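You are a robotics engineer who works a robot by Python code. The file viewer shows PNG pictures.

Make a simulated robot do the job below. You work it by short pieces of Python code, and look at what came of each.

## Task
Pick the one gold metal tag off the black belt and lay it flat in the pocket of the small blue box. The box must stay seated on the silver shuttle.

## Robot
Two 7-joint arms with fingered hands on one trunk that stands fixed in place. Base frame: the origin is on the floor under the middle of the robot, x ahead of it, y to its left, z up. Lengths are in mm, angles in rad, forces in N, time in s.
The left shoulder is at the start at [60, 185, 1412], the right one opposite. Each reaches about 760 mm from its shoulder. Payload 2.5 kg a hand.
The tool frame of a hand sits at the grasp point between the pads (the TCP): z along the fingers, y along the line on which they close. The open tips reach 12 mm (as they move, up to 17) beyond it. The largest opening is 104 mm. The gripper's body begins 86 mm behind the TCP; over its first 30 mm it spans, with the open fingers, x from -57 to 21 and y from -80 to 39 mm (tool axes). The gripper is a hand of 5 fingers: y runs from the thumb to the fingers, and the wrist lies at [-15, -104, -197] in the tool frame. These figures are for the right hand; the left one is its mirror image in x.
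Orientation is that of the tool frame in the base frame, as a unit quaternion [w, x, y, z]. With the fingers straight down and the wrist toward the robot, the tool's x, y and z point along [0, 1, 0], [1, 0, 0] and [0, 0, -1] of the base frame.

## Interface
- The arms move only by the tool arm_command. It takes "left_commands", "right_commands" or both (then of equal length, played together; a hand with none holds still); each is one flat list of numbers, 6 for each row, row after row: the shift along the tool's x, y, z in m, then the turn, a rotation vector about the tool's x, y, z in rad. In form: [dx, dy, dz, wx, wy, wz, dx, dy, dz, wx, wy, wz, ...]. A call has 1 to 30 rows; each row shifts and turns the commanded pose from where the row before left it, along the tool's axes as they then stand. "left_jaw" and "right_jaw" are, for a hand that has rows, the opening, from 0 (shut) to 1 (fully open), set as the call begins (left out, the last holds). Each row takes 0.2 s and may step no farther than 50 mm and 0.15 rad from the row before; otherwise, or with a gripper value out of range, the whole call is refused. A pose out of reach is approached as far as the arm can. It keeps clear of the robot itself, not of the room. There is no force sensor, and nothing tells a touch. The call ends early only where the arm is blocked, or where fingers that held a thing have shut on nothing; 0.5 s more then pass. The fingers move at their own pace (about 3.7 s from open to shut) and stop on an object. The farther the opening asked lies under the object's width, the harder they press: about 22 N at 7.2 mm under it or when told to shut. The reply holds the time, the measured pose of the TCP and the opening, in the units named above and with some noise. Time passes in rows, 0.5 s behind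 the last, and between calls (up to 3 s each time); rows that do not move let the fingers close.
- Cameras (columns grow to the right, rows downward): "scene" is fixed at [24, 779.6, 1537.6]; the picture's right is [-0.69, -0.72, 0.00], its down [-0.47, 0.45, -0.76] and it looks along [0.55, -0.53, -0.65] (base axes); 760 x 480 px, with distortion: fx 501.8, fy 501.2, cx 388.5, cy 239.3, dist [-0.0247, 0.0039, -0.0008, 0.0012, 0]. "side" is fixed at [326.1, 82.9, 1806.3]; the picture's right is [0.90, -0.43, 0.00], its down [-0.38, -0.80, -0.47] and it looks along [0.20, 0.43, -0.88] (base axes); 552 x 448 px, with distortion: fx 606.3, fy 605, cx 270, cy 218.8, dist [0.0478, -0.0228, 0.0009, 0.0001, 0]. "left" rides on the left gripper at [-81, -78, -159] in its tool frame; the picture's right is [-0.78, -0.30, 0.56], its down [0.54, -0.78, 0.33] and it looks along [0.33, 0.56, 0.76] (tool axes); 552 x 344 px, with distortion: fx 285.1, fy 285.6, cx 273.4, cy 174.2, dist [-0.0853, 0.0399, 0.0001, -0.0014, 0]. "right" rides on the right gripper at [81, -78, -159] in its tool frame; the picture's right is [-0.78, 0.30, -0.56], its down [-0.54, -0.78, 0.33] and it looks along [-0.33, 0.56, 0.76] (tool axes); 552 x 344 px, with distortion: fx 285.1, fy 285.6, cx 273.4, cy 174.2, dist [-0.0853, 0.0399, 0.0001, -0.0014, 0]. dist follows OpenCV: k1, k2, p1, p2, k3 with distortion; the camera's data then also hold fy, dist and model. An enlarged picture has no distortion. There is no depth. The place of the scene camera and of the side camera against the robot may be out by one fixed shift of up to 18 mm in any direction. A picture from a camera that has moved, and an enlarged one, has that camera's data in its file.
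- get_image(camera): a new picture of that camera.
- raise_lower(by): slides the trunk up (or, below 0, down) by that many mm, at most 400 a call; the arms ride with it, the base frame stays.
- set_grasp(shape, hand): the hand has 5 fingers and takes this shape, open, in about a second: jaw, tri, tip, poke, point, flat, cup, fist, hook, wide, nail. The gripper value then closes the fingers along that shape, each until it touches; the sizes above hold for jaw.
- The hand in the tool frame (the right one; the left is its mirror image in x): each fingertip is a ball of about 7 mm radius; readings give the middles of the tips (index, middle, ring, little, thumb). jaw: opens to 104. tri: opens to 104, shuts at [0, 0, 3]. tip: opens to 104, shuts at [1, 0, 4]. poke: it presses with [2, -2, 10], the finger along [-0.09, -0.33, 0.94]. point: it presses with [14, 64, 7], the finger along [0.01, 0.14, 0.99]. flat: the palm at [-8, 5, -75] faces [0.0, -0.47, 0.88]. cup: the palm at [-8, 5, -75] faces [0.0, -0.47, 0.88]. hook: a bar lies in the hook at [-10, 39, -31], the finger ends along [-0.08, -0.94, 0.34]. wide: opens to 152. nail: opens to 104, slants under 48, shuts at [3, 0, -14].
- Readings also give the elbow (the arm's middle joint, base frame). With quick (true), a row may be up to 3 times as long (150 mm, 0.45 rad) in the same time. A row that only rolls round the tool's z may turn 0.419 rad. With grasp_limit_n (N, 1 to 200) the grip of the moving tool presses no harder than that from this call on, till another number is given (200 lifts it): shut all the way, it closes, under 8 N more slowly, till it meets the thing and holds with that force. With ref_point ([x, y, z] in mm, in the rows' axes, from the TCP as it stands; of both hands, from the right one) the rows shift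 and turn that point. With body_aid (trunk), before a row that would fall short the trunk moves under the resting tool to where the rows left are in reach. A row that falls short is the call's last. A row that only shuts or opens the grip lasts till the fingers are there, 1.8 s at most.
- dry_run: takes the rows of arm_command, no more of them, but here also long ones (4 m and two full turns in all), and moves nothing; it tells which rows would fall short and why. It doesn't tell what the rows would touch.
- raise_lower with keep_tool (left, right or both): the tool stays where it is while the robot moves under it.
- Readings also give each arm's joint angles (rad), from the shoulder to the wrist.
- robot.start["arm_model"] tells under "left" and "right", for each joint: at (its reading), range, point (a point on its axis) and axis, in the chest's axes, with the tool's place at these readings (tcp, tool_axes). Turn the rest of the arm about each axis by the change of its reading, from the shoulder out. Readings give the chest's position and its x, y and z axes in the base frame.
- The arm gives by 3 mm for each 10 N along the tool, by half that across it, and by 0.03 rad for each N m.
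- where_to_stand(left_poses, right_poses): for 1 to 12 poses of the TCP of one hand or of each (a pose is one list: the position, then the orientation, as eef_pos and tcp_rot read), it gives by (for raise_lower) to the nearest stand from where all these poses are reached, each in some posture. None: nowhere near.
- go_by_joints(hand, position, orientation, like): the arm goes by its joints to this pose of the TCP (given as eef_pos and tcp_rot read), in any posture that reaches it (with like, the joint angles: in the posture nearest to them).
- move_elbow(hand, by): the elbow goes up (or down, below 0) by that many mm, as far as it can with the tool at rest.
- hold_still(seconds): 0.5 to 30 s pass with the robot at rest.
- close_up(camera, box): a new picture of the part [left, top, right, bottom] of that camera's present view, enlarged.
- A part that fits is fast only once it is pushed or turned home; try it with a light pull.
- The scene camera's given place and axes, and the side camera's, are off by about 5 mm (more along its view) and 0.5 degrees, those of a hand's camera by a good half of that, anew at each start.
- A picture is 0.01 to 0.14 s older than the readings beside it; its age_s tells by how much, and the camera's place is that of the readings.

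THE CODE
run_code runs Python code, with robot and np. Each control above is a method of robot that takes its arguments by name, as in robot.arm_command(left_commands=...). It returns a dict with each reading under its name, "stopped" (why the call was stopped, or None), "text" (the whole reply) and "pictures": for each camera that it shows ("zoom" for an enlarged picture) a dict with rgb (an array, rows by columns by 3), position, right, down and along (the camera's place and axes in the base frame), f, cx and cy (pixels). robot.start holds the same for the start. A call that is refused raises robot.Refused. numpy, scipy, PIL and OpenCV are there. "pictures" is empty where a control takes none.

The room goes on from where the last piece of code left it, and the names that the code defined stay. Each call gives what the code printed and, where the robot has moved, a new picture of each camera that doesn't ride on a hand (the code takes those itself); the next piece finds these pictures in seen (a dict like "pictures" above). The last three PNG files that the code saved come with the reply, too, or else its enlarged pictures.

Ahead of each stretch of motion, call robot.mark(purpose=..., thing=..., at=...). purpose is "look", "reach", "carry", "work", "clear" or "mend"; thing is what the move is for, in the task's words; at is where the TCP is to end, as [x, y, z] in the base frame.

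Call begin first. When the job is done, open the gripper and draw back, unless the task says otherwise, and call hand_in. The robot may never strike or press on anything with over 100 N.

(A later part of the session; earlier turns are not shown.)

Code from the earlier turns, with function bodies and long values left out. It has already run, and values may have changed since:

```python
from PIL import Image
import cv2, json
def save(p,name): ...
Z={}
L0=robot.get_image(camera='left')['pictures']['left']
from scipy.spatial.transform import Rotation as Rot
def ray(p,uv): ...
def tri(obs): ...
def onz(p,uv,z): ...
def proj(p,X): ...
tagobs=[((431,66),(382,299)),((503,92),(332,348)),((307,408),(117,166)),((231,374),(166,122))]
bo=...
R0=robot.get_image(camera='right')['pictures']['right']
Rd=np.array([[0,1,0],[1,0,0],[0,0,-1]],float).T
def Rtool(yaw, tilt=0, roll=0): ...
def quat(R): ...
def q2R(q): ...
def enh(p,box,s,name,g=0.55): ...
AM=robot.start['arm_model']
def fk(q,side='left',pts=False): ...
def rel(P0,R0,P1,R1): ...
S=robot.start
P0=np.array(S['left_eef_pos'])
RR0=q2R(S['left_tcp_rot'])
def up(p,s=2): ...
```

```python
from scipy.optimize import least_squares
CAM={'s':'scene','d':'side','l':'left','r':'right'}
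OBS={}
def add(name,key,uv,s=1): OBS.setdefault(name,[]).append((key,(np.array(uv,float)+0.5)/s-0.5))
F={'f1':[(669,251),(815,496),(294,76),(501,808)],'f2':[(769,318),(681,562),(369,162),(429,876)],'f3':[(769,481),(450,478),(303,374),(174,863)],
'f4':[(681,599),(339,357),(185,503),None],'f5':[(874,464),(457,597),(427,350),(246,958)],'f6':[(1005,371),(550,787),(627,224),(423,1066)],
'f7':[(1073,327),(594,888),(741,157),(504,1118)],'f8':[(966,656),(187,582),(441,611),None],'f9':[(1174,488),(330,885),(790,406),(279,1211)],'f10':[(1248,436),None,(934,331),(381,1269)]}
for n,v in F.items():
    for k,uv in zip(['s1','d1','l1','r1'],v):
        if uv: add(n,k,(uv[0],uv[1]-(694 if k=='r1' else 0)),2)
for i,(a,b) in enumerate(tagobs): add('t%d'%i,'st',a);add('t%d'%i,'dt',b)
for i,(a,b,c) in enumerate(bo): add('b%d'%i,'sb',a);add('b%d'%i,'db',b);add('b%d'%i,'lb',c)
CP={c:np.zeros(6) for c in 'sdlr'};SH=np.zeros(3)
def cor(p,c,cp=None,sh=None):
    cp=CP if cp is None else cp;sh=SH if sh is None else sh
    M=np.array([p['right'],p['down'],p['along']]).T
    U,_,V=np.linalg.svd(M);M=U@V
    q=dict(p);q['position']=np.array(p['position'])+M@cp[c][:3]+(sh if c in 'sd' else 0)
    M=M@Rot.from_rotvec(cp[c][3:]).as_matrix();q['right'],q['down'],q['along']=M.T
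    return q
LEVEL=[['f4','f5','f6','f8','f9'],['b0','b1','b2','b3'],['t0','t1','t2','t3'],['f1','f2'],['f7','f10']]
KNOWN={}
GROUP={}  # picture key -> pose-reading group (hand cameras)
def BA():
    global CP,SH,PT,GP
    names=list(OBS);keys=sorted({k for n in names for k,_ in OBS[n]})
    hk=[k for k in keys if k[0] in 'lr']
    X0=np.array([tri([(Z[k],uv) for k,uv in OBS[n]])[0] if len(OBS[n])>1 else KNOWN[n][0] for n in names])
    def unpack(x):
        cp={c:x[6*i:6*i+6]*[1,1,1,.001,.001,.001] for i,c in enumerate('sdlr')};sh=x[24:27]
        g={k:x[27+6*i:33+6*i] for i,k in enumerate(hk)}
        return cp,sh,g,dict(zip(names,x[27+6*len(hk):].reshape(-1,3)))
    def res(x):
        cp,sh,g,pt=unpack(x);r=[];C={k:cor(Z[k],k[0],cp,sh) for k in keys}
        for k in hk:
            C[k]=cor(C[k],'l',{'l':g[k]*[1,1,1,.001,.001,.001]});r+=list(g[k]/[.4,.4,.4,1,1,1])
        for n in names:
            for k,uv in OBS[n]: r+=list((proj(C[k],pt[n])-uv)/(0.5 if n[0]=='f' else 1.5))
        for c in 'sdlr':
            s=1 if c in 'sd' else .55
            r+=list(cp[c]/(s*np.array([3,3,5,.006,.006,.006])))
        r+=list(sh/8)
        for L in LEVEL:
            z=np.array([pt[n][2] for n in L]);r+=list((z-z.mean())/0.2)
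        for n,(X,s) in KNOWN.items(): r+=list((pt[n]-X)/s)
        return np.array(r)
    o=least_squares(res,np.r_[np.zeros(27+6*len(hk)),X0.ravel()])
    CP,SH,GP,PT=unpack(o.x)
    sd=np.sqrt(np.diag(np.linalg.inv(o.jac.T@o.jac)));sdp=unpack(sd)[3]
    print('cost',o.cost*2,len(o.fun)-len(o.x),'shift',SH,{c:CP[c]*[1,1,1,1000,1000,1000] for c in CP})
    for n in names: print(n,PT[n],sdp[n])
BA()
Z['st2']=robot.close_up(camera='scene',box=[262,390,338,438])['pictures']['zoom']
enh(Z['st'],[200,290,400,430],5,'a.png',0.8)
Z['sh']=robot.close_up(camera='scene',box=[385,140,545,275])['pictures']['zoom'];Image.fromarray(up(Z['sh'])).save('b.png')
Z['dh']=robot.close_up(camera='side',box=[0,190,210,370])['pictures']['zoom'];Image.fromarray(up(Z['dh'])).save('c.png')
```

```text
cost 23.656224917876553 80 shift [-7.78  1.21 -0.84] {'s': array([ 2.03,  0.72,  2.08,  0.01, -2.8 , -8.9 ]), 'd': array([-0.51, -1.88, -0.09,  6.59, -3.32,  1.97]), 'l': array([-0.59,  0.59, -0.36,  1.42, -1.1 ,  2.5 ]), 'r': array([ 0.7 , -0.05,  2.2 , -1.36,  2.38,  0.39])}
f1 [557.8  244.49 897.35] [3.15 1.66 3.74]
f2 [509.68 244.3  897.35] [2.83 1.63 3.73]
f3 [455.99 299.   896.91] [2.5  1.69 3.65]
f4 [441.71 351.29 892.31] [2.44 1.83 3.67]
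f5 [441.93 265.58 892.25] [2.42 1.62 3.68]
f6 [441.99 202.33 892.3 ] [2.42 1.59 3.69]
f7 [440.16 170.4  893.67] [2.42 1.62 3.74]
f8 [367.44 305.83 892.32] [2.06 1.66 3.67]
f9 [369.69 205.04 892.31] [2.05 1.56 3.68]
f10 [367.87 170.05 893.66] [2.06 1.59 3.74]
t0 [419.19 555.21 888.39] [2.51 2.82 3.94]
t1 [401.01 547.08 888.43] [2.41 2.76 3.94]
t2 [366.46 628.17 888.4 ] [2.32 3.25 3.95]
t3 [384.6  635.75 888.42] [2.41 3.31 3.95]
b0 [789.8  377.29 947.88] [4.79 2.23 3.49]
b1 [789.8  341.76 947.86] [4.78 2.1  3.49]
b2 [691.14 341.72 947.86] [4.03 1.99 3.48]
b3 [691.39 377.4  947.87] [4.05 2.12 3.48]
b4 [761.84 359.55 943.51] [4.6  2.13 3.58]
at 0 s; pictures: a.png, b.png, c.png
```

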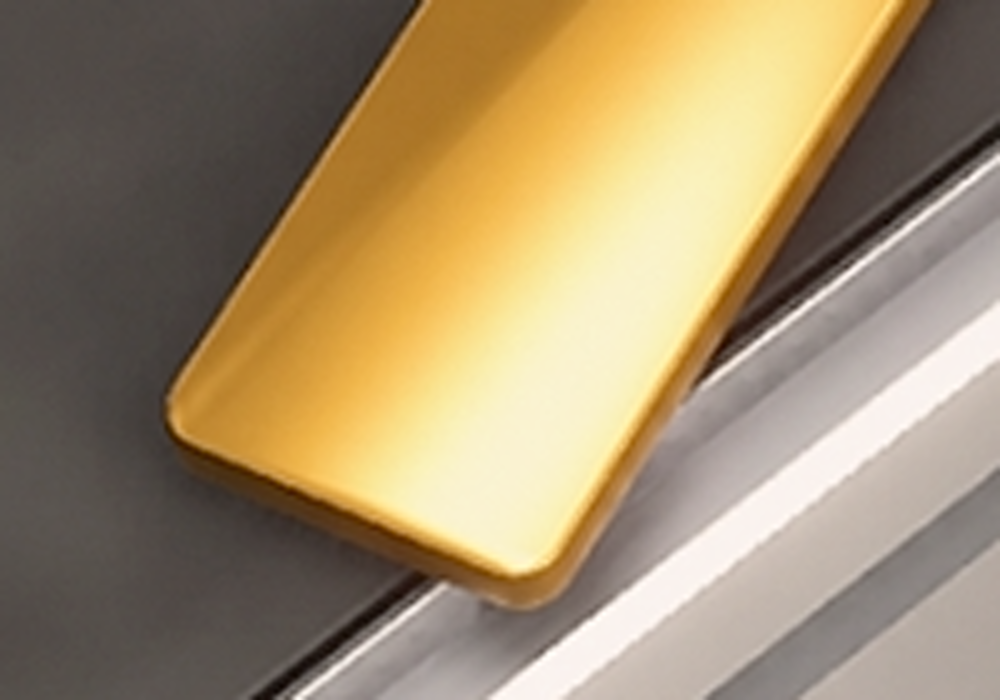

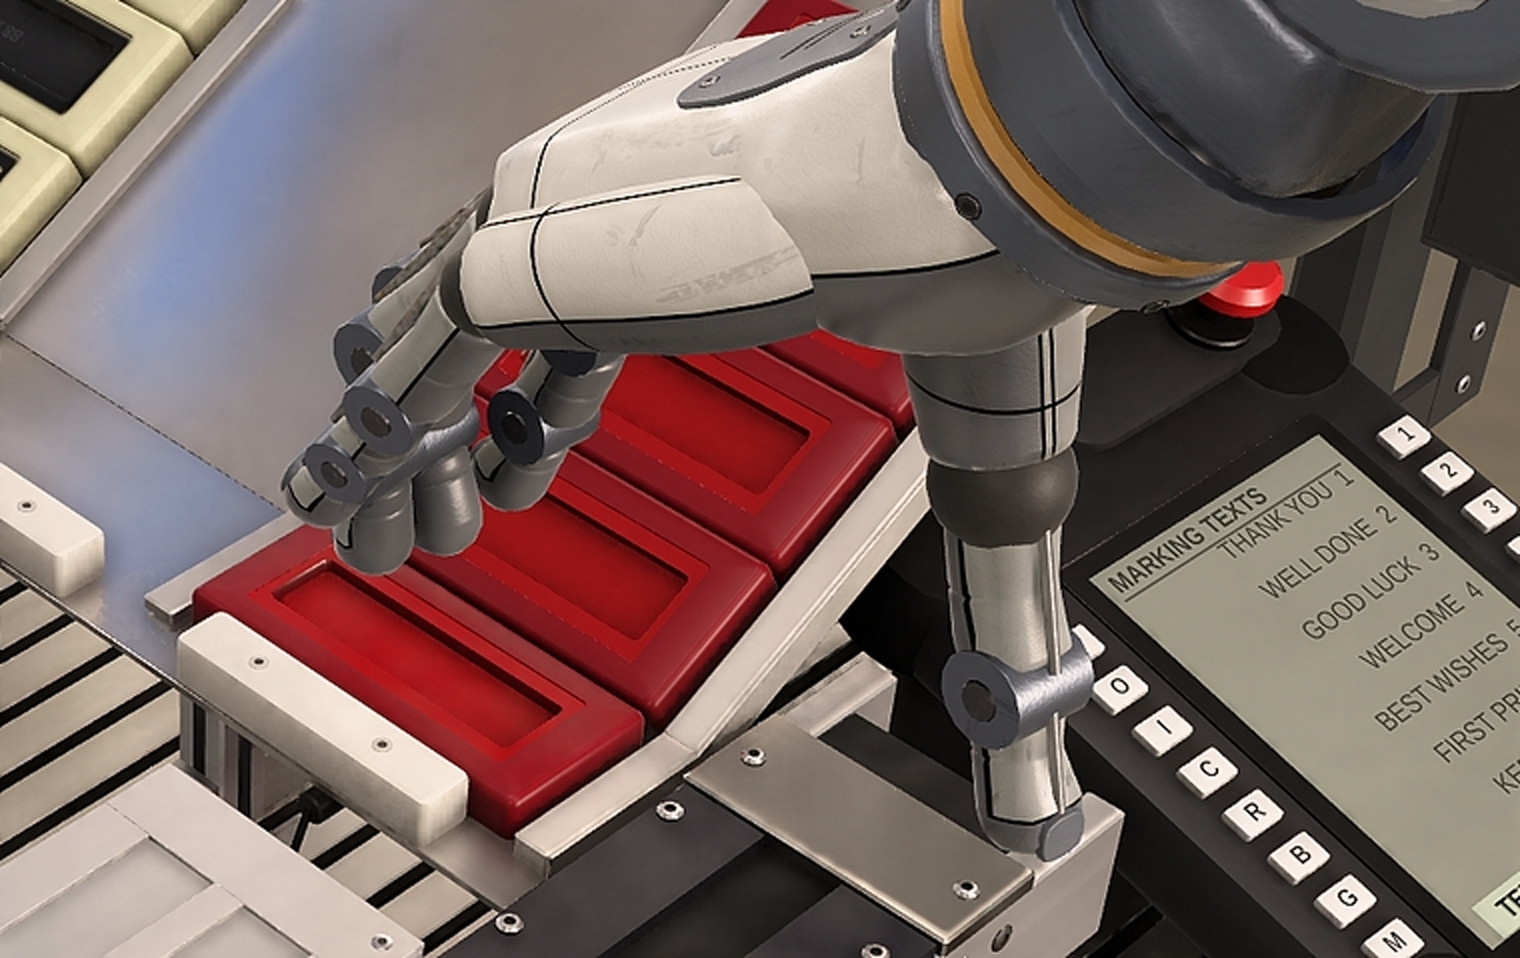

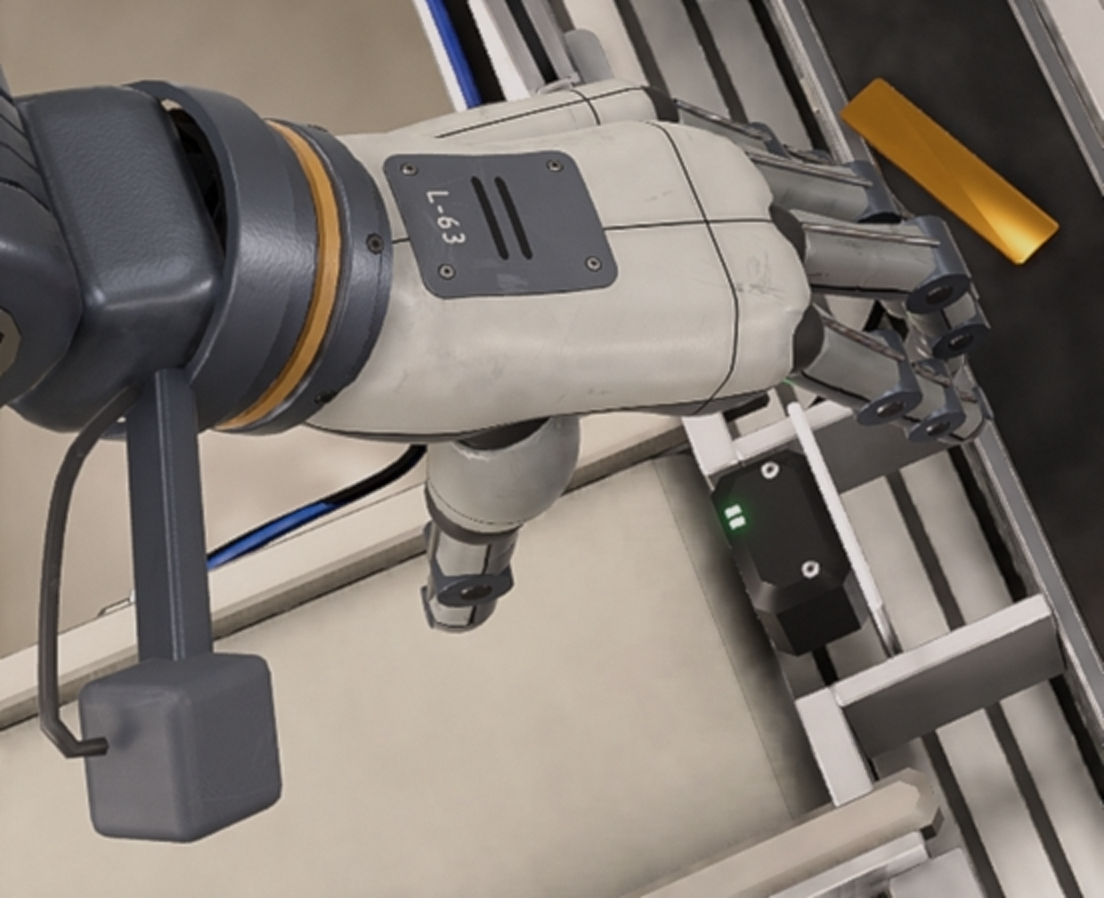

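```python
SC=cor(S['pictures']['scene'],'s');DC=cor(S['pictures']['side'],'d');RC=cor(R0,'r');LC=cor(L0,'l')
print('cab screw',tri([(SC,(170,363)),(DC,(22,37))]))
zc=tri([(SC,(170,363)),(DC,(22,37))])[0][2]
print('cab top',onz(SC,(188,366),zc),onz(SC,(62,196),zc),onz(SC,(0,480),zc))
print('estop',tri([(SC,(533,181)),(RC,(289,211))]))
print('foot',tri([(cor(Z['s1'],'s'),(71,270)),(cor(Z['d1'],'d'),(410,44))]))
print('motor knob',tri([(SC,(491,322)),(DC,(187,413)),(LC,(452,232))]))
for uv in [(625,265),(555,420),(590,330)]: print(uv,onz(SC,uv,810))
Z['s2']=robot.close_up(camera='scene',box=[440,0,760,330])['pictures']['zoom'];Image.fromarray(up(Z['s2'])).save('a.png')
Image.fromarray(up(R0)).save('b.png');Image.fromarray(up(S['pictures']['scene'])).save('c.png')
```

```text
cab screw (array([ 277.28,  744.12, 1232.65]), array([0.82, 0.82]))
cab top [ 266.96  736.14 1232.65] [ 551.04  734.8  1232.65] [ 268.33  857.69 1232.65]
estop (array([ 472.48, -100.92,  907.23]), array([3.46, 3.46]))
foot (array([667.88, 399.98, 783.03]), array([0.01, 0.01]))
motor knob (array([281.52, 292.77, 906.59]), array([0.75, 0.74, 1.24]))
(625, 265) [ 224.19 -110.88  810.  ]
(555, 420) [130.33 304.76 810.  ]
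(590, 330) [185.44 101.31 810.  ]
at 0 s; pictures: a.png, b.png, c.png
```

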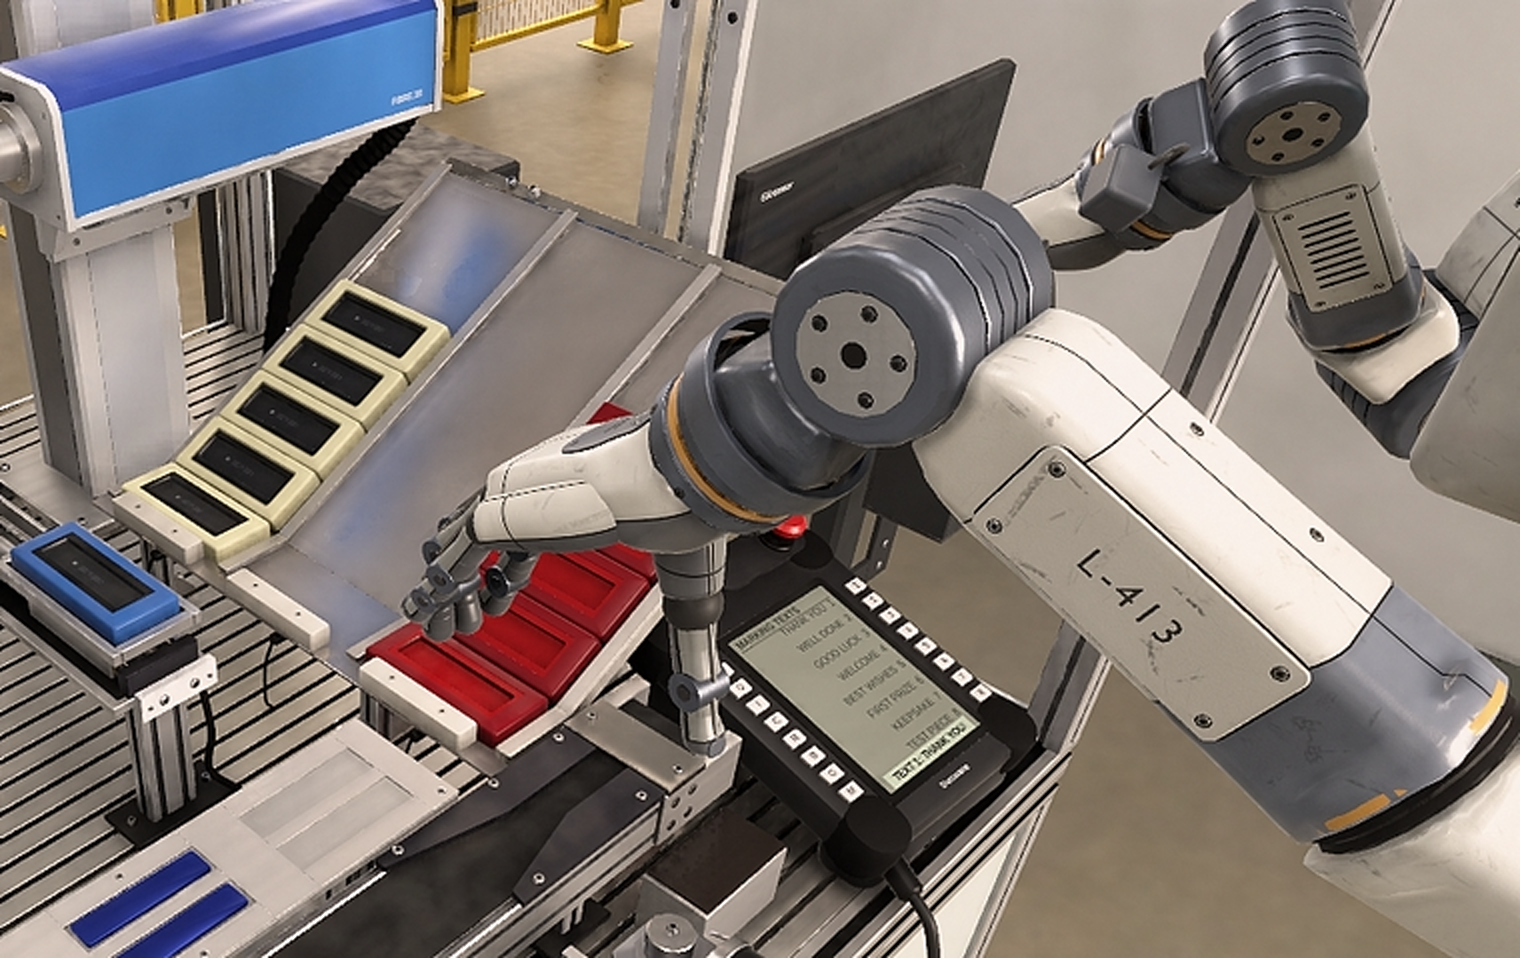

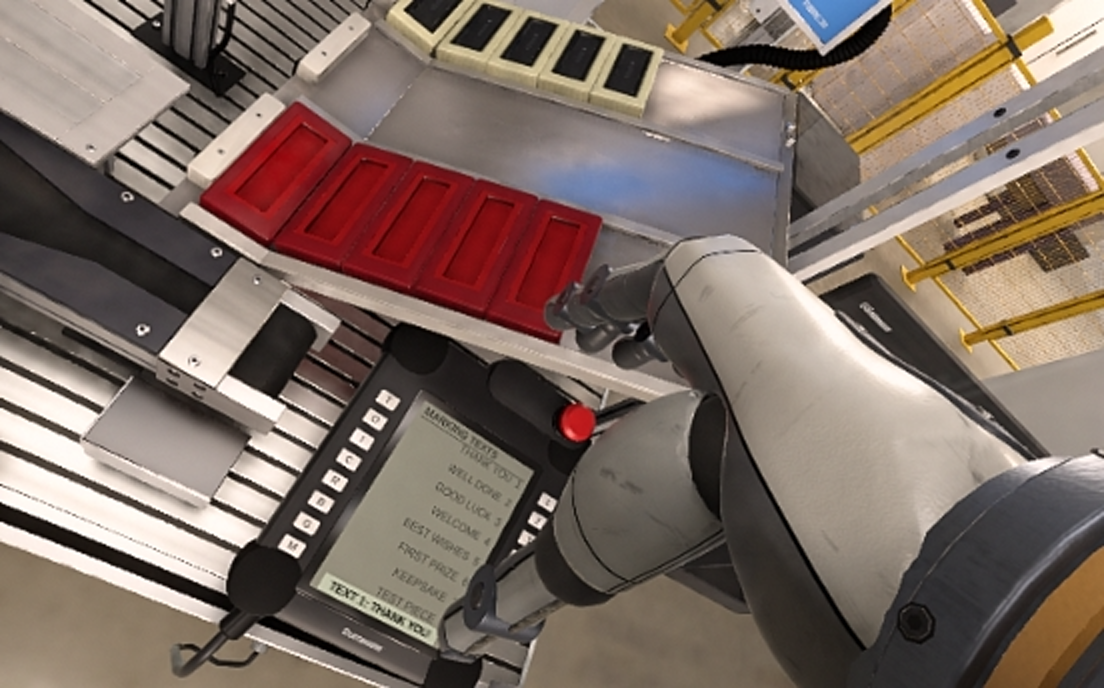

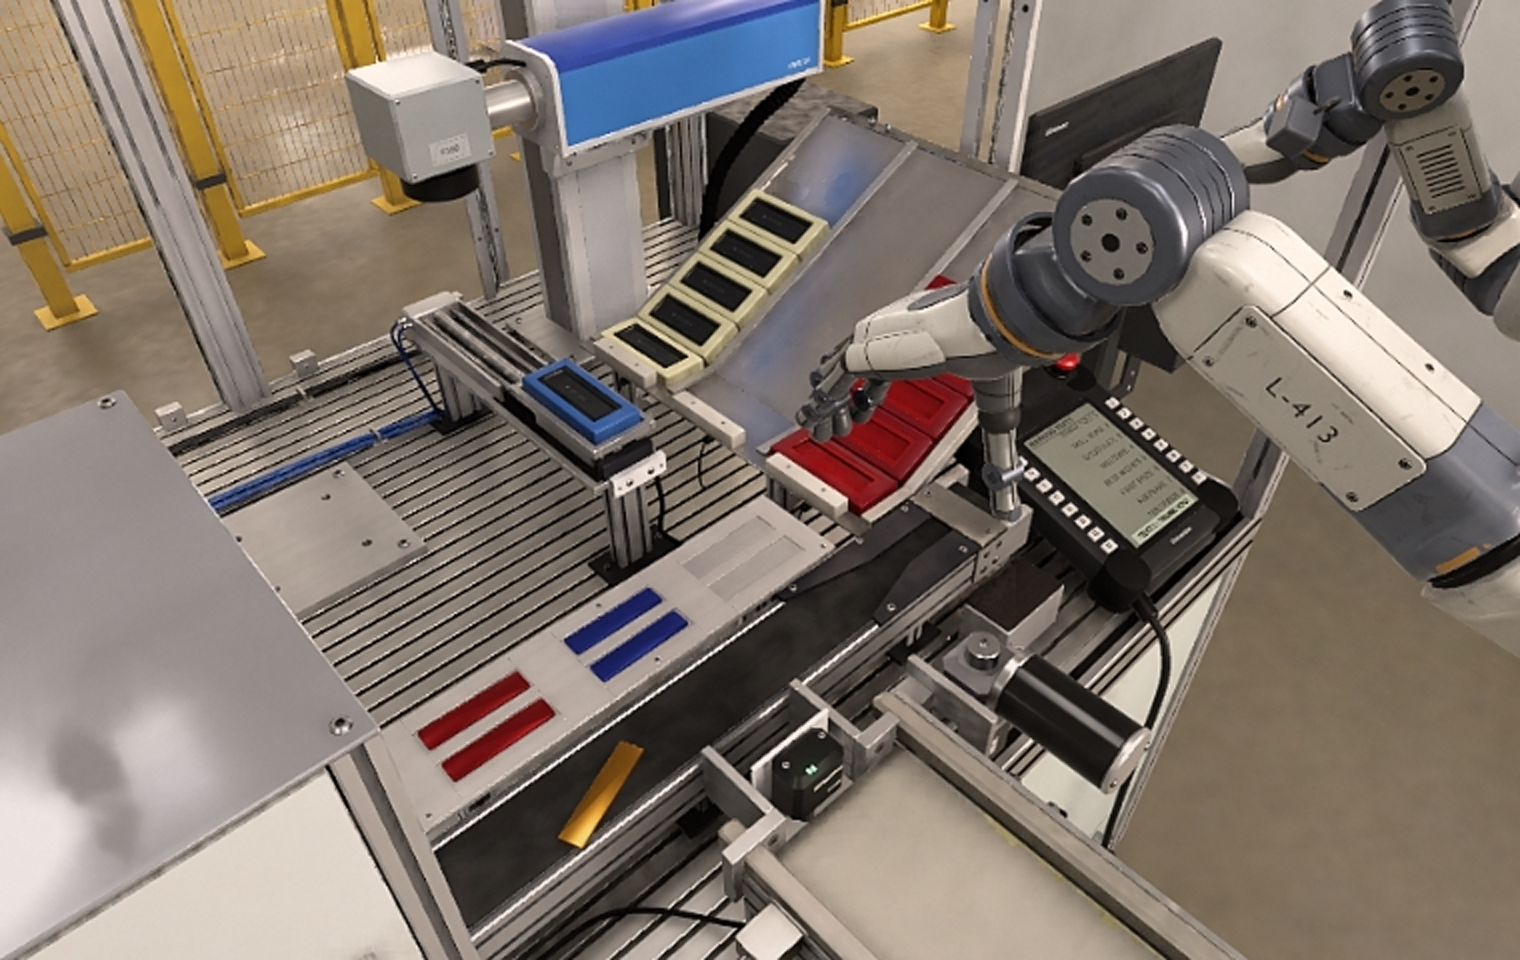

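```python
robot.mark(purpose='reach',thing='gold metal tag',at=[385,610,892])
r=robot.set_grasp(shape='tip',hand='left');print(r['text']);CUR=r
Z['sh']=robot.close_up(camera='scene',box=[390,160,530,270])['pictures']['zoom'];Image.fromarray(up(Z['sh'])).save('a.png')
Z['dh']=robot.close_up(camera='side',box=[60,200,210,330])['pictures']['zoom'];Image.fromarray(up(Z['dh'])).save('b.png')
L1=robot.get_image(camera='left')['pictures']['left'];Image.fromarray(up(L1)).save('c.png')
print(onz(SC,(626,260),783),onz(RC,(262,335),783),onz(RC,(0,252),783),onz(RC,(270,305),783))
```

```text
clock: 0.9
left_eef_pos: [288.9, 391.2, 1156.8]
left_tcp_rot: [0.0, 0.707, 0.707, 0.0]
left_width: 103.3
left_shape: tip
left_fingertips: [[-1.5, 57.5, 3.0], [9.4, -3.3, -42.0], [24.6, -8.1, -50.2], [37.6, -8.6, -55.3], [1.3, -59.1, 2.5]]
left_joint angles: [-0.679, 0.709, 0.958, 2.267, 1.131, -1.358, -0.059]
left_elbow: [-54.6, 373.6, 1253.2]
right_eef_pos: [322.2, 40.7, 1130.0]
right_tcp_rot: [0.001, 0.707, 0.707, 0.0]
right_width: 103.7
right_shape: jaw
right_fingertips: [[5.8, 57.6, 2.4], [-10.9, 58.6, 3.7], [-27.9, 58.9, 0.2], [-42.6, 57.4, -18.5], [0.1, -58.9, 1.9]]
right_joint angles: [0.262, -0.051, -1.0, 2.204, -0.382, -2.0, 0.794]
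right_elbow: [142.2, -155.2, 1152.5]
trunk travel left (down, up): [-807.0, 133.0]
chest position: [1.0, 0.3, 1412.7]
chest axes: [[1.0, 0.0, 0.0], [0.0, 1.0, 0.0], [0.0, 0.0, 1.0]]
[ 238.11 -160.86  783.  ] [ 293.6  -198.13  783.  ] [258.6  222.19 783.  ] [ 348.39 -196.09  783.  ]
at 1 s; pictures: scene, side, a.png, b.png, c.png
```

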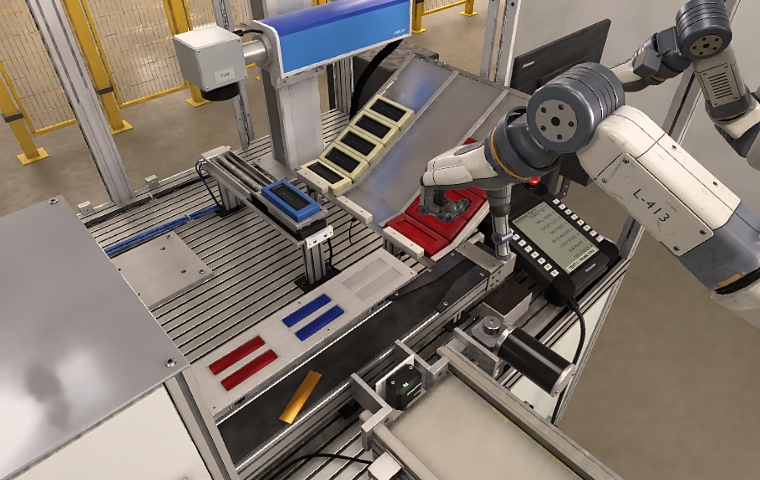

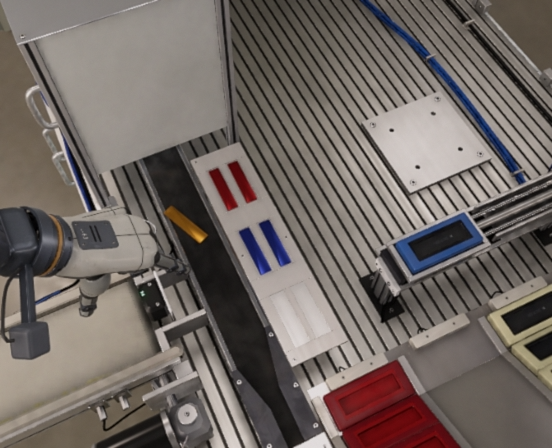

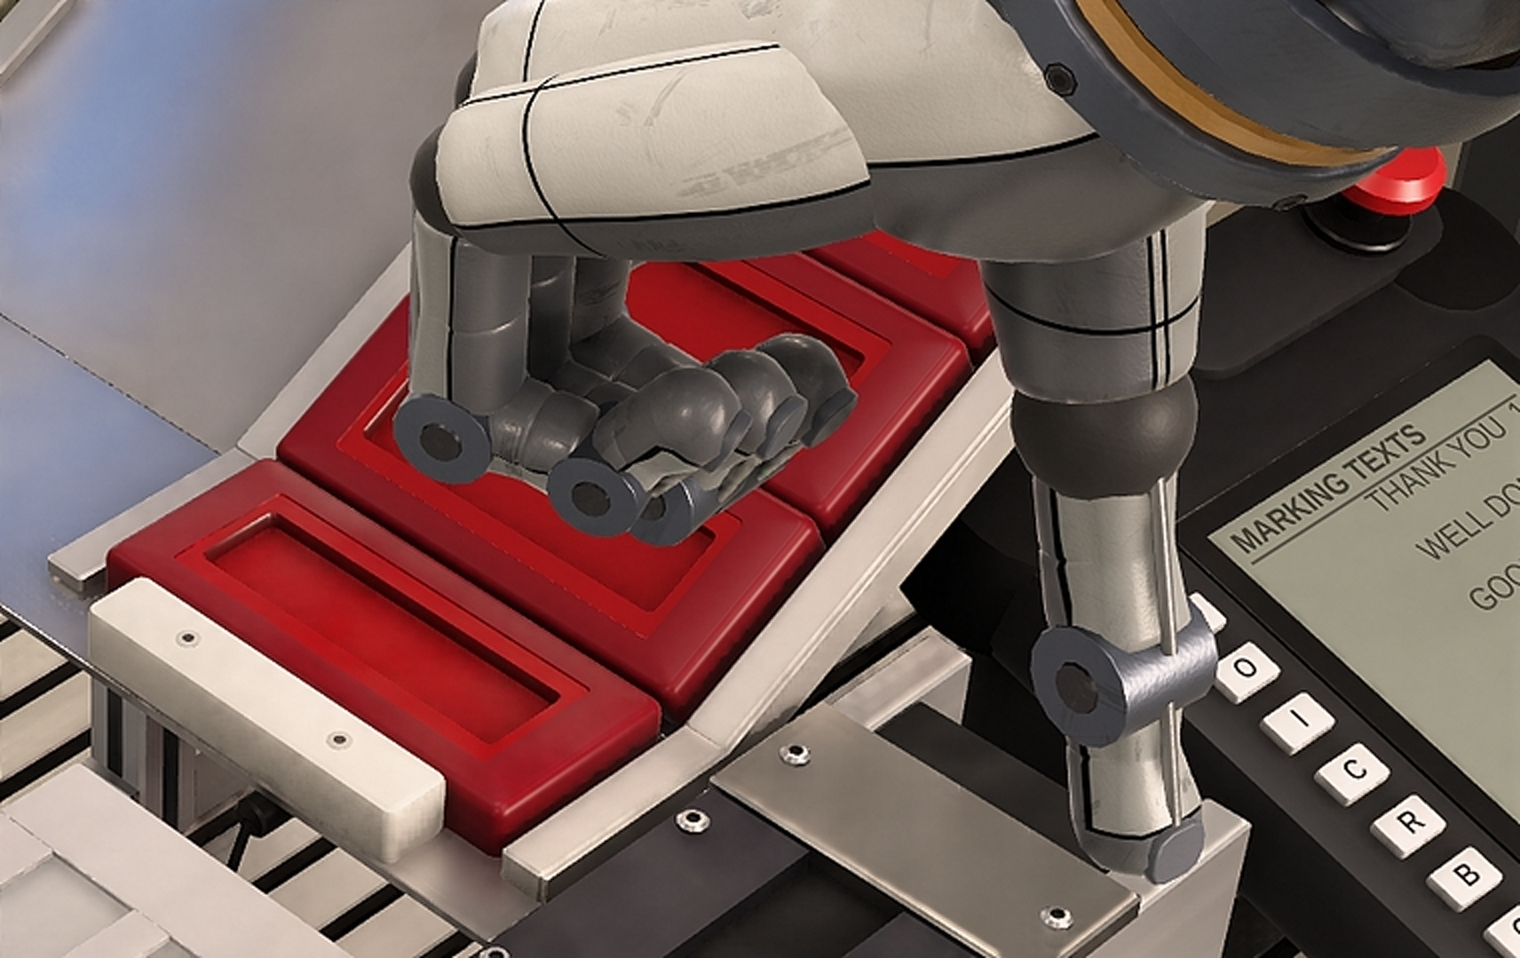

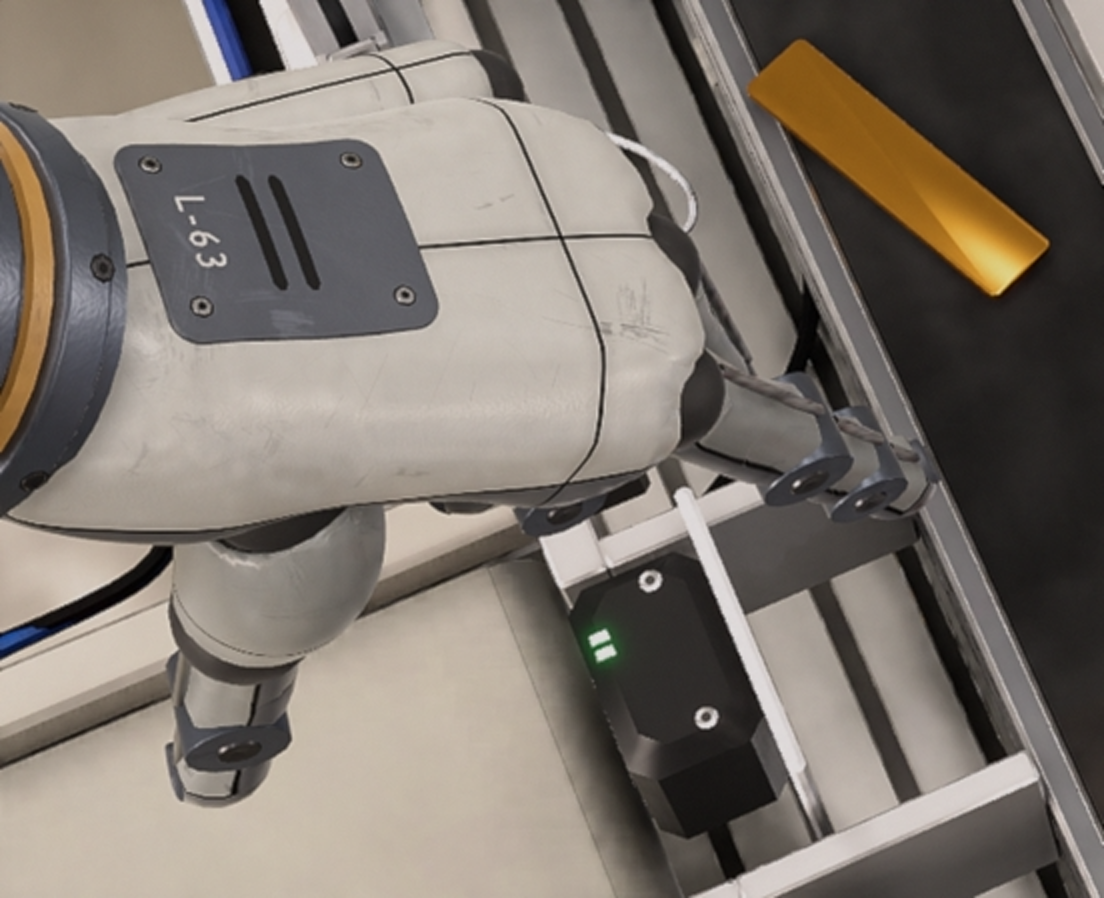

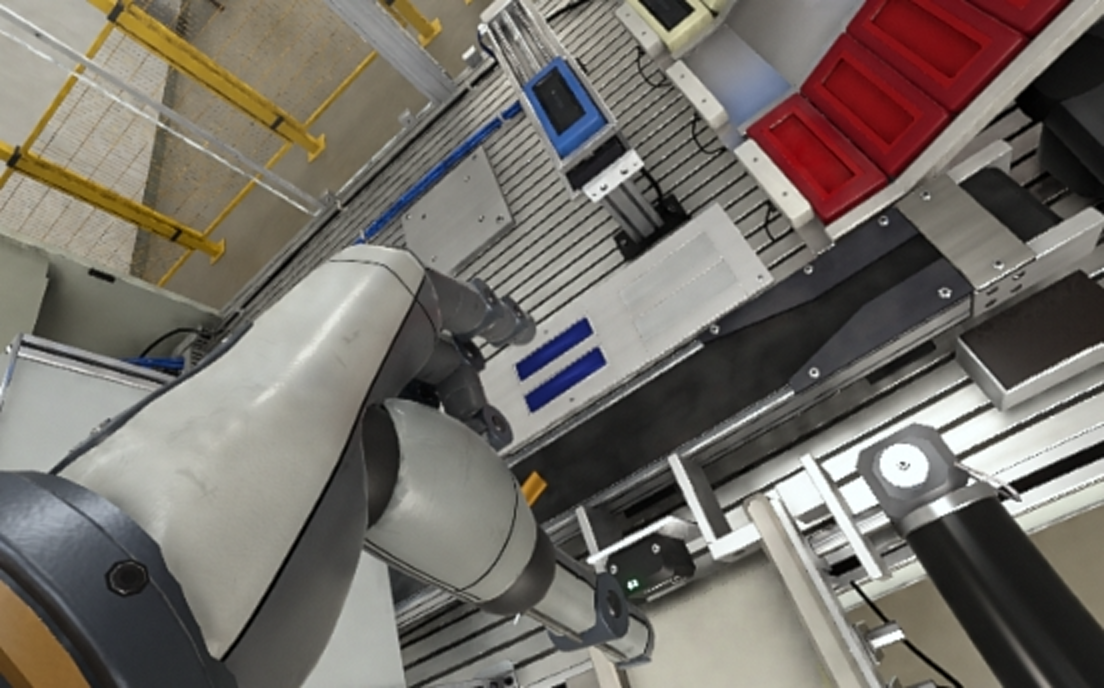

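```python
from scipy.spatial.transform import Slerp
def overlay(p,c,polys,box,s,name,g=0.8):
    q=cor(p,c)
    im=np.asarray(p['rgb'])[box[1]:box[3],box[0]:box[2]].astype(float)/255
    im=cv2.resize((im**g*255).astype(np.uint8),None,fx=s,fy=s,interpolation=cv2.INTER_CUBIC)
    for P,col in polys:
        uv=np.array([(proj(q,X)-box[:2]+.5)*s-.5 for X in P])
        cv2.polylines(im,[(uv*16).astype(np.int32)],True,col,1,cv2.LINE_AA,4)
    if name: Image.fromarray(im).save(name)
    return im
TG=np.array([PT['t%d'%i] for i in range(4)])
overlay(Z['st'],'s',[(TG,(0,255,0)),(TG-[0,0,4],(0,200,255))],[200,290,400,430],5,'a.png')
q=cor(Z['sh'],'s');Pn=np.array(CUR['left_eef_pos']);Rn=q2R(CUR['left_tcp_rot'])
for uv,xx in [((220,220),52),((296,247),48)]:
    o,d=ray(q,uv);o=Rn.T@(o-Pn);d=Rn.T@d;print('little joint',o+d*(xx-o[0])/d[0])
print('red box',tri([(SC,(470,138)),(RC,(300,108))]))
def pose(r=None,h='left'):
    r=CUR if r is None else r
    return np.array(r[h+'_eef_pos'],float),q2R(r[h+'_tcp_rot'])
def rows_from(poses):
    out=[]
    for (a,A),(b,B) in zip(poses[:-1],poses[1:]): out+=rel(a,A,b,B)
    return [float(v) for v in out]
def ease(n): t=np.linspace(0,1,n+1);return 0.5-0.5*np.cos(np.pi*t)
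def line(P1,R1,n,start=None):
    P0,R0_=pose() if start is None else start
    sl=Slerp([0,1],Rot.from_matrix([R0_,R1]))
    return [(P0+(np.array(P1)-P0)*s,sl(s).as_matrix()) for s in ease(n)]
tc=TG.mean(0);u=(TG[2]+TG[3]-TG[0]-TG[1]);u[2]=0;u/=np.linalg.norm(u);yaw=np.degrees(np.arctan2(u[1],u[0]))-90
Rp=Rtool(yaw,26);Ph=tc+25*u-Rp@[0,0,4];Ph[2]=1190;print(tc,yaw,Ph,Ph+Rp@[15,-104,-197])
rowsA=rows_from(line(Ph,Rp,13));print(robot.dry_run(left_commands=rowsA)['text'])
# right hand: pitch up about its wrist, elbow unchanged
qr=np.array(CUR['right_joint angles']);Pr,Rr=fk(qr,'right')
Rt=Rot.from_euler('y',-55,degrees=True).as_matrix()@Rr
o=least_squares(lambda w:Rot.from_matrix(fk(np.r_[qr[:4],w],'right')[1].T@Rt).as_rotvec(),qr[4:])
qr2=np.r_[qr[:4],o.x];Pr2=fk(qr2,'right')[0]-Pr+np.array(CUR['right_eef_pos']);print(qr2,Pr2)
for f in CUR['right_fingertips']: print(Pr2+Rt@f-[0,0,265])
```

```text
little joint [ 52.    21.59 -38.61]
little joint [ 48.    -0.79 -40.47]
red box (array([ 589.57,   -9.67, 1001.16]), array([1.65, 1.65]))
[392.82 591.55 888.41] 23.159805932141055 [ 382.29  616.15 1190.  ] [ 247.41  667.04 1360.49]
every row is in reach
left fingertips at the last pose, as now bent (base frame): [[438.0, 637.0, 1188.0], [369.0, 639.0, 1224.0], [359.0, 654.0, 1224.0], [353.0, 666.0, 1224.0], [330.0, 593.0, 1188.0]]
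[ 0.26 -0.05 -1.    2.2  -1.04 -1.28  0.74] [ 439.34   40.7  1299.56]
[ 474.37   46.55 1080.34]
[ 476.04   29.85 1080.4 ]
[ 473.38   12.84 1082.65]
[ 457.24   -1.9  1092.15]
[407.07  40.76 985.24]
at 1 s; pictures: scene, side, a.png
```

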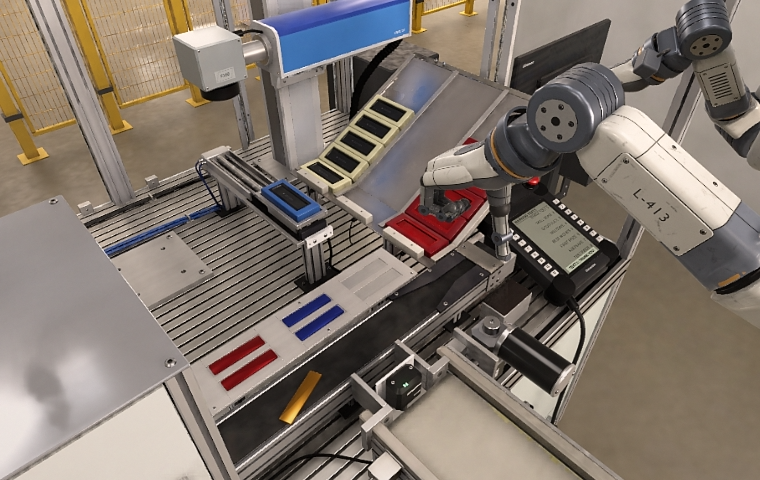

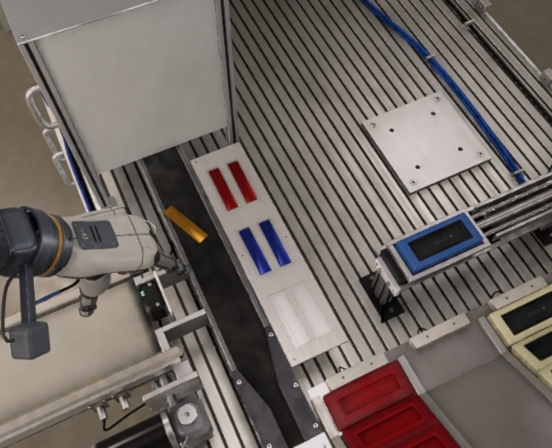

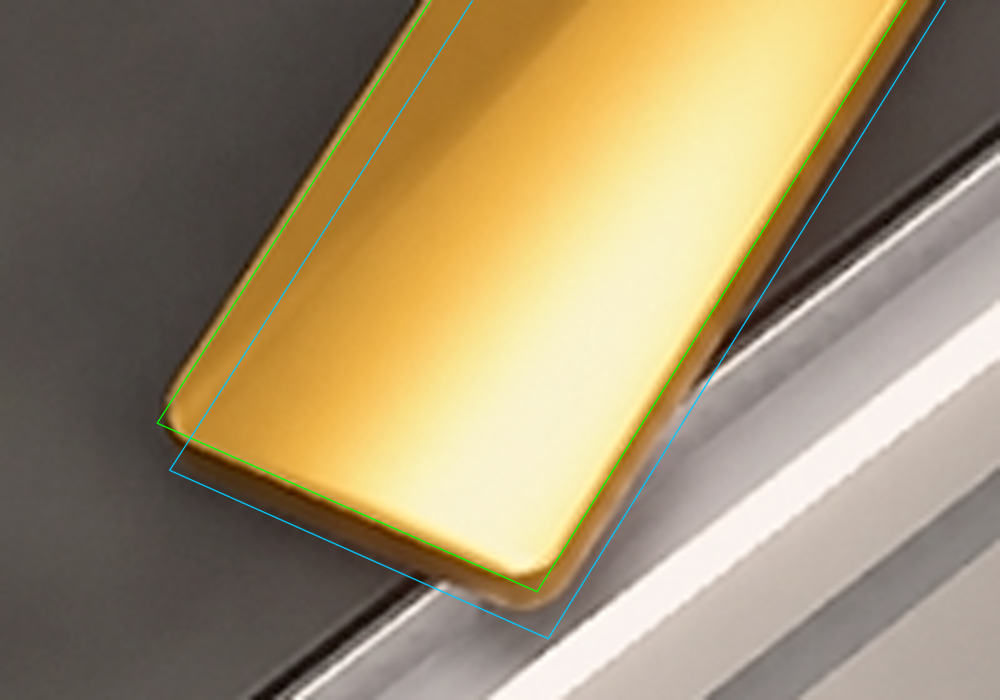

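```python
def show(r,keys=('clock','stopped','left_eef_pos','left_tcp_rot','left_width','left_fingertips','left_joint angles','left_elbow','right_eef_pos','right_elbow','chest position')):
    for k in keys: print(k,np.round(r[k],3).tolist() if k!='stopped' else r[k])
robot.mark(purpose='clear',thing='right hand, out of the way of the bench before the trunk sinks',at=[float(v) for v in Pr2])
CUR=robot.go_by_joints(hand='right',position=[float(v) for v in Pr2],orientation=quat(Rt),like=[float(v) for v in qr2]);print(CUR['text'])
robot.mark(purpose='reach',thing='gold metal tag',at=[382,616,895])
CUR=robot.arm_command(left_commands=rows_from(line(Ph,Rp,13)),left_jaw=0.31);show(CUR)
L2=robot.get_image(camera='left')['pictures']['left'];Image.fromarray(up(L2)).save('c.png')
```

```text
clock: 2.2
left_eef_pos: [289.0, 391.0, 1156.0]
left_tcp_rot: [0.0, 0.707, 0.707, 0.001]
left_width: 104.3
left_shape: tip
left_fingertips: [[-1.4, 58.2, 1.8], [8.5, -3.8, -47.1], [24.8, -7.0, -54.9], [35.4, -8.4, -61.7], [-0.5, -59.8, 2.8]]
left_joint angles: [-0.679, 0.71, 0.956, 2.265, 1.129, -1.358, -0.061]
left_elbow: [-54.6, 373.6, 1253.2]
right_eef_pos: [371.1, 40.2, 1176.4]
right_tcp_rot: [0.117, 0.708, 0.689, 0.104]
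right_width: 103.8
right_shape: jaw
right_fingertips: [[5.8, 57.6, 2.4], [-10.9, 58.6, 3.7], [-28.5, 59.7, 0.1], [-42.6, 57.4, -18.5], [0.1, -58.9, 1.9]]
right_joint angles: [0.45, 0.023, -1.138, 2.199, -0.497, -1.936, 0.913]
right_elbow: [185.9, -172.6, 1176.0]
trunk travel left (down, up): [-807.0, 133.0]
chest position: [-2.3, 0.8, 1411.4]
chest axes: [[1.0, 0.0, 0.0014], [0.0, 1.0, -0.0002], [-0.0014, 0.0002, 1.0]]
stopped (right hand): the arm was blocked; the commanded pose is now the measured one
clock 5.8
stopped None
left_eef_pos [384.6, 617.1, 1190.3]
left_tcp_rot [0.186, 0.538, 0.813, -0.122]
left_width 33.9
left_fingertips [[-0.1, 21.9, 3.9], [8.5, -3.8, -47.1], [25.3, -6.6, -56.0], [36.2, -7.6, -62.4], [0.4, -23.9, 3.0]]
left_joint angles [0.525, 1.262, 0.099, 0.555, 1.578, -1.311, -0.489]
left_elbow [119.2, 443.9, 1351.8]
right_eef_pos [371.0, 40.1, 1176.3]
right_elbow [185.9, -172.6, 1176.0]
chest position [-2.2, 0.8, 1411.3]
at 6 s; pictures: scene, side, c.png
```

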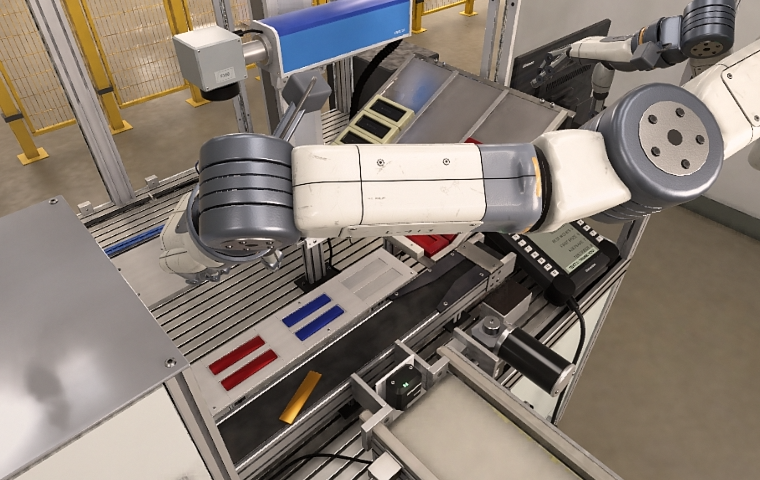

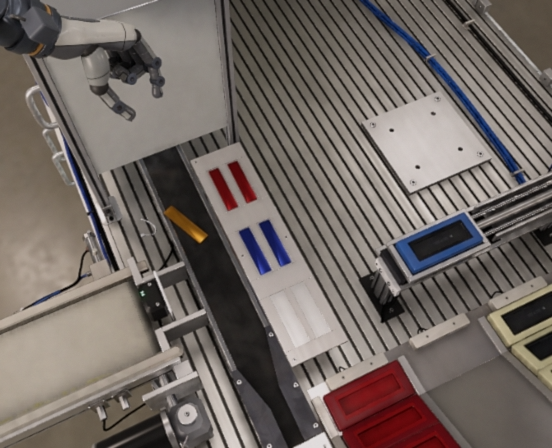

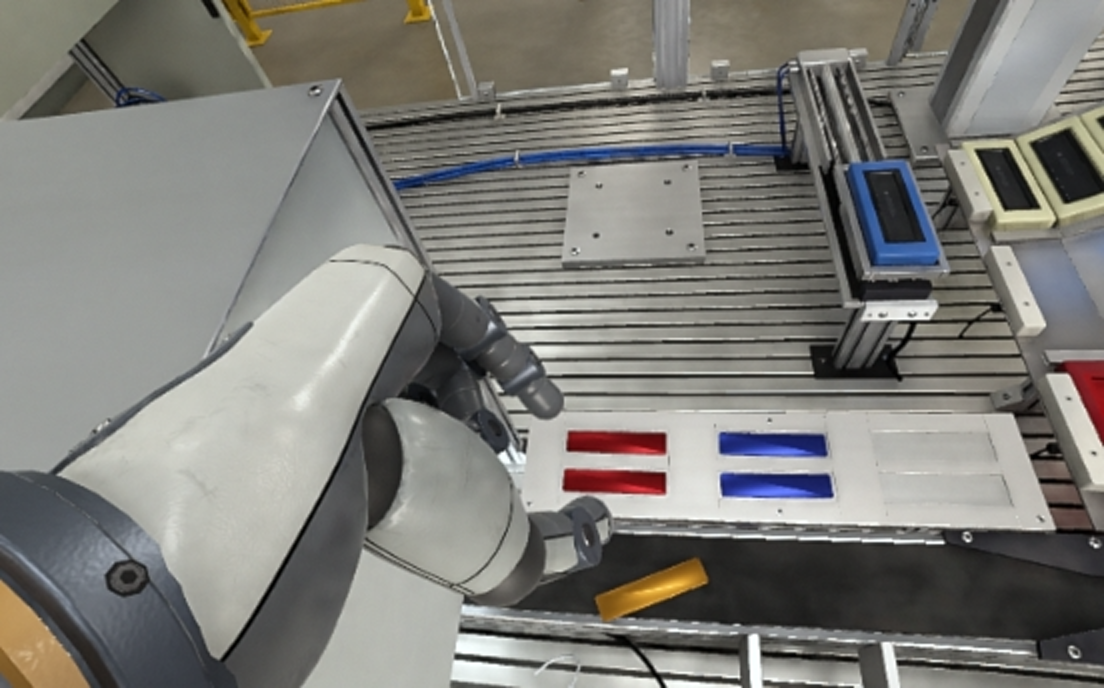

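```python
robot.mark(purpose='mend',thing='right elbow, away from the frame post',at=[371,40,1176])
CUR=robot.move_elbow(hand='right',by=-26);print(CUR['text'])
for n,a,b in [('T',(1029,474),(387,401)),('M',(1109,545),(291,547)),('1',(1112,402),(547,501))]:
    print(n,tri([(SC,np.array(a)/2),(RC,np.array(b)/2)]))
Pn,Rn=pose(h='right')
for f in CUR['right_fingertips']: print(Pn+Rn@f-[0,0,265])
R1=robot.get_image(camera='right')['pictures']['right'];Image.fromarray(up(R1)).save('c.png')
```

```text
clock: 6.7
left_eef_pos: [385.9, 616.6, 1190.6]
left_tcp_rot: [0.186, 0.538, 0.813, -0.122]
left_width: 33.9
left_shape: tip
left_fingertips: [[-0.1, 21.9, 3.9], [8.5, -3.8, -47.1], [25.3, -6.6, -56.0], [36.2, -7.6, -62.4], [0.4, -23.9, 3.0]]
left_joint angles: [0.524, 1.262, 0.099, 0.557, 1.58, -1.311, -0.487]
left_elbow: [119.2, 443.9, 1351.8]
right_eef_pos: [371.9, 40.3, 1176.4]
right_tcp_rot: [0.115, 0.707, 0.69, 0.103]
right_width: 103.8
right_shape: jaw
right_fingertips: [[5.8, 57.6, 2.4], [-10.9, 58.6, 3.7], [-28.5, 59.7, 0.1], [-42.6, 57.4, -18.5], [0.1, -58.9, 1.9]]
right_joint angles: [0.318, -0.047, -1.056, 2.201, -0.613, -1.857, 0.773]
right_elbow: [154.3, -156.7, 1162.3]
trunk travel left (down, up): [-807.0, 133.0]
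chest position: [1.0, 0.5, 1412.3]
chest axes: [[1.0, 0.0, -0.0004], [0.0, 1.0, 0.0001], [0.0004, -0.0001, 1.0]]
T (array([414.19,  44.32, 866.44]), array([7.53, 7.53]))
M (array([300.61,  52.51, 843.33]), array([0.02, 0.02]))
1 (array([ 411.54, -113.91,  875.61]), array([0.96, 0.96]))
[427.63  44.83 926.6 ]
[428.54  28.09 925.88]
[428.02  10.55 929.87]
[419.8   -3.12 947.07]
[316.4   41.61 891.64]
at 7 s; pictures: scene, side, c.png
```

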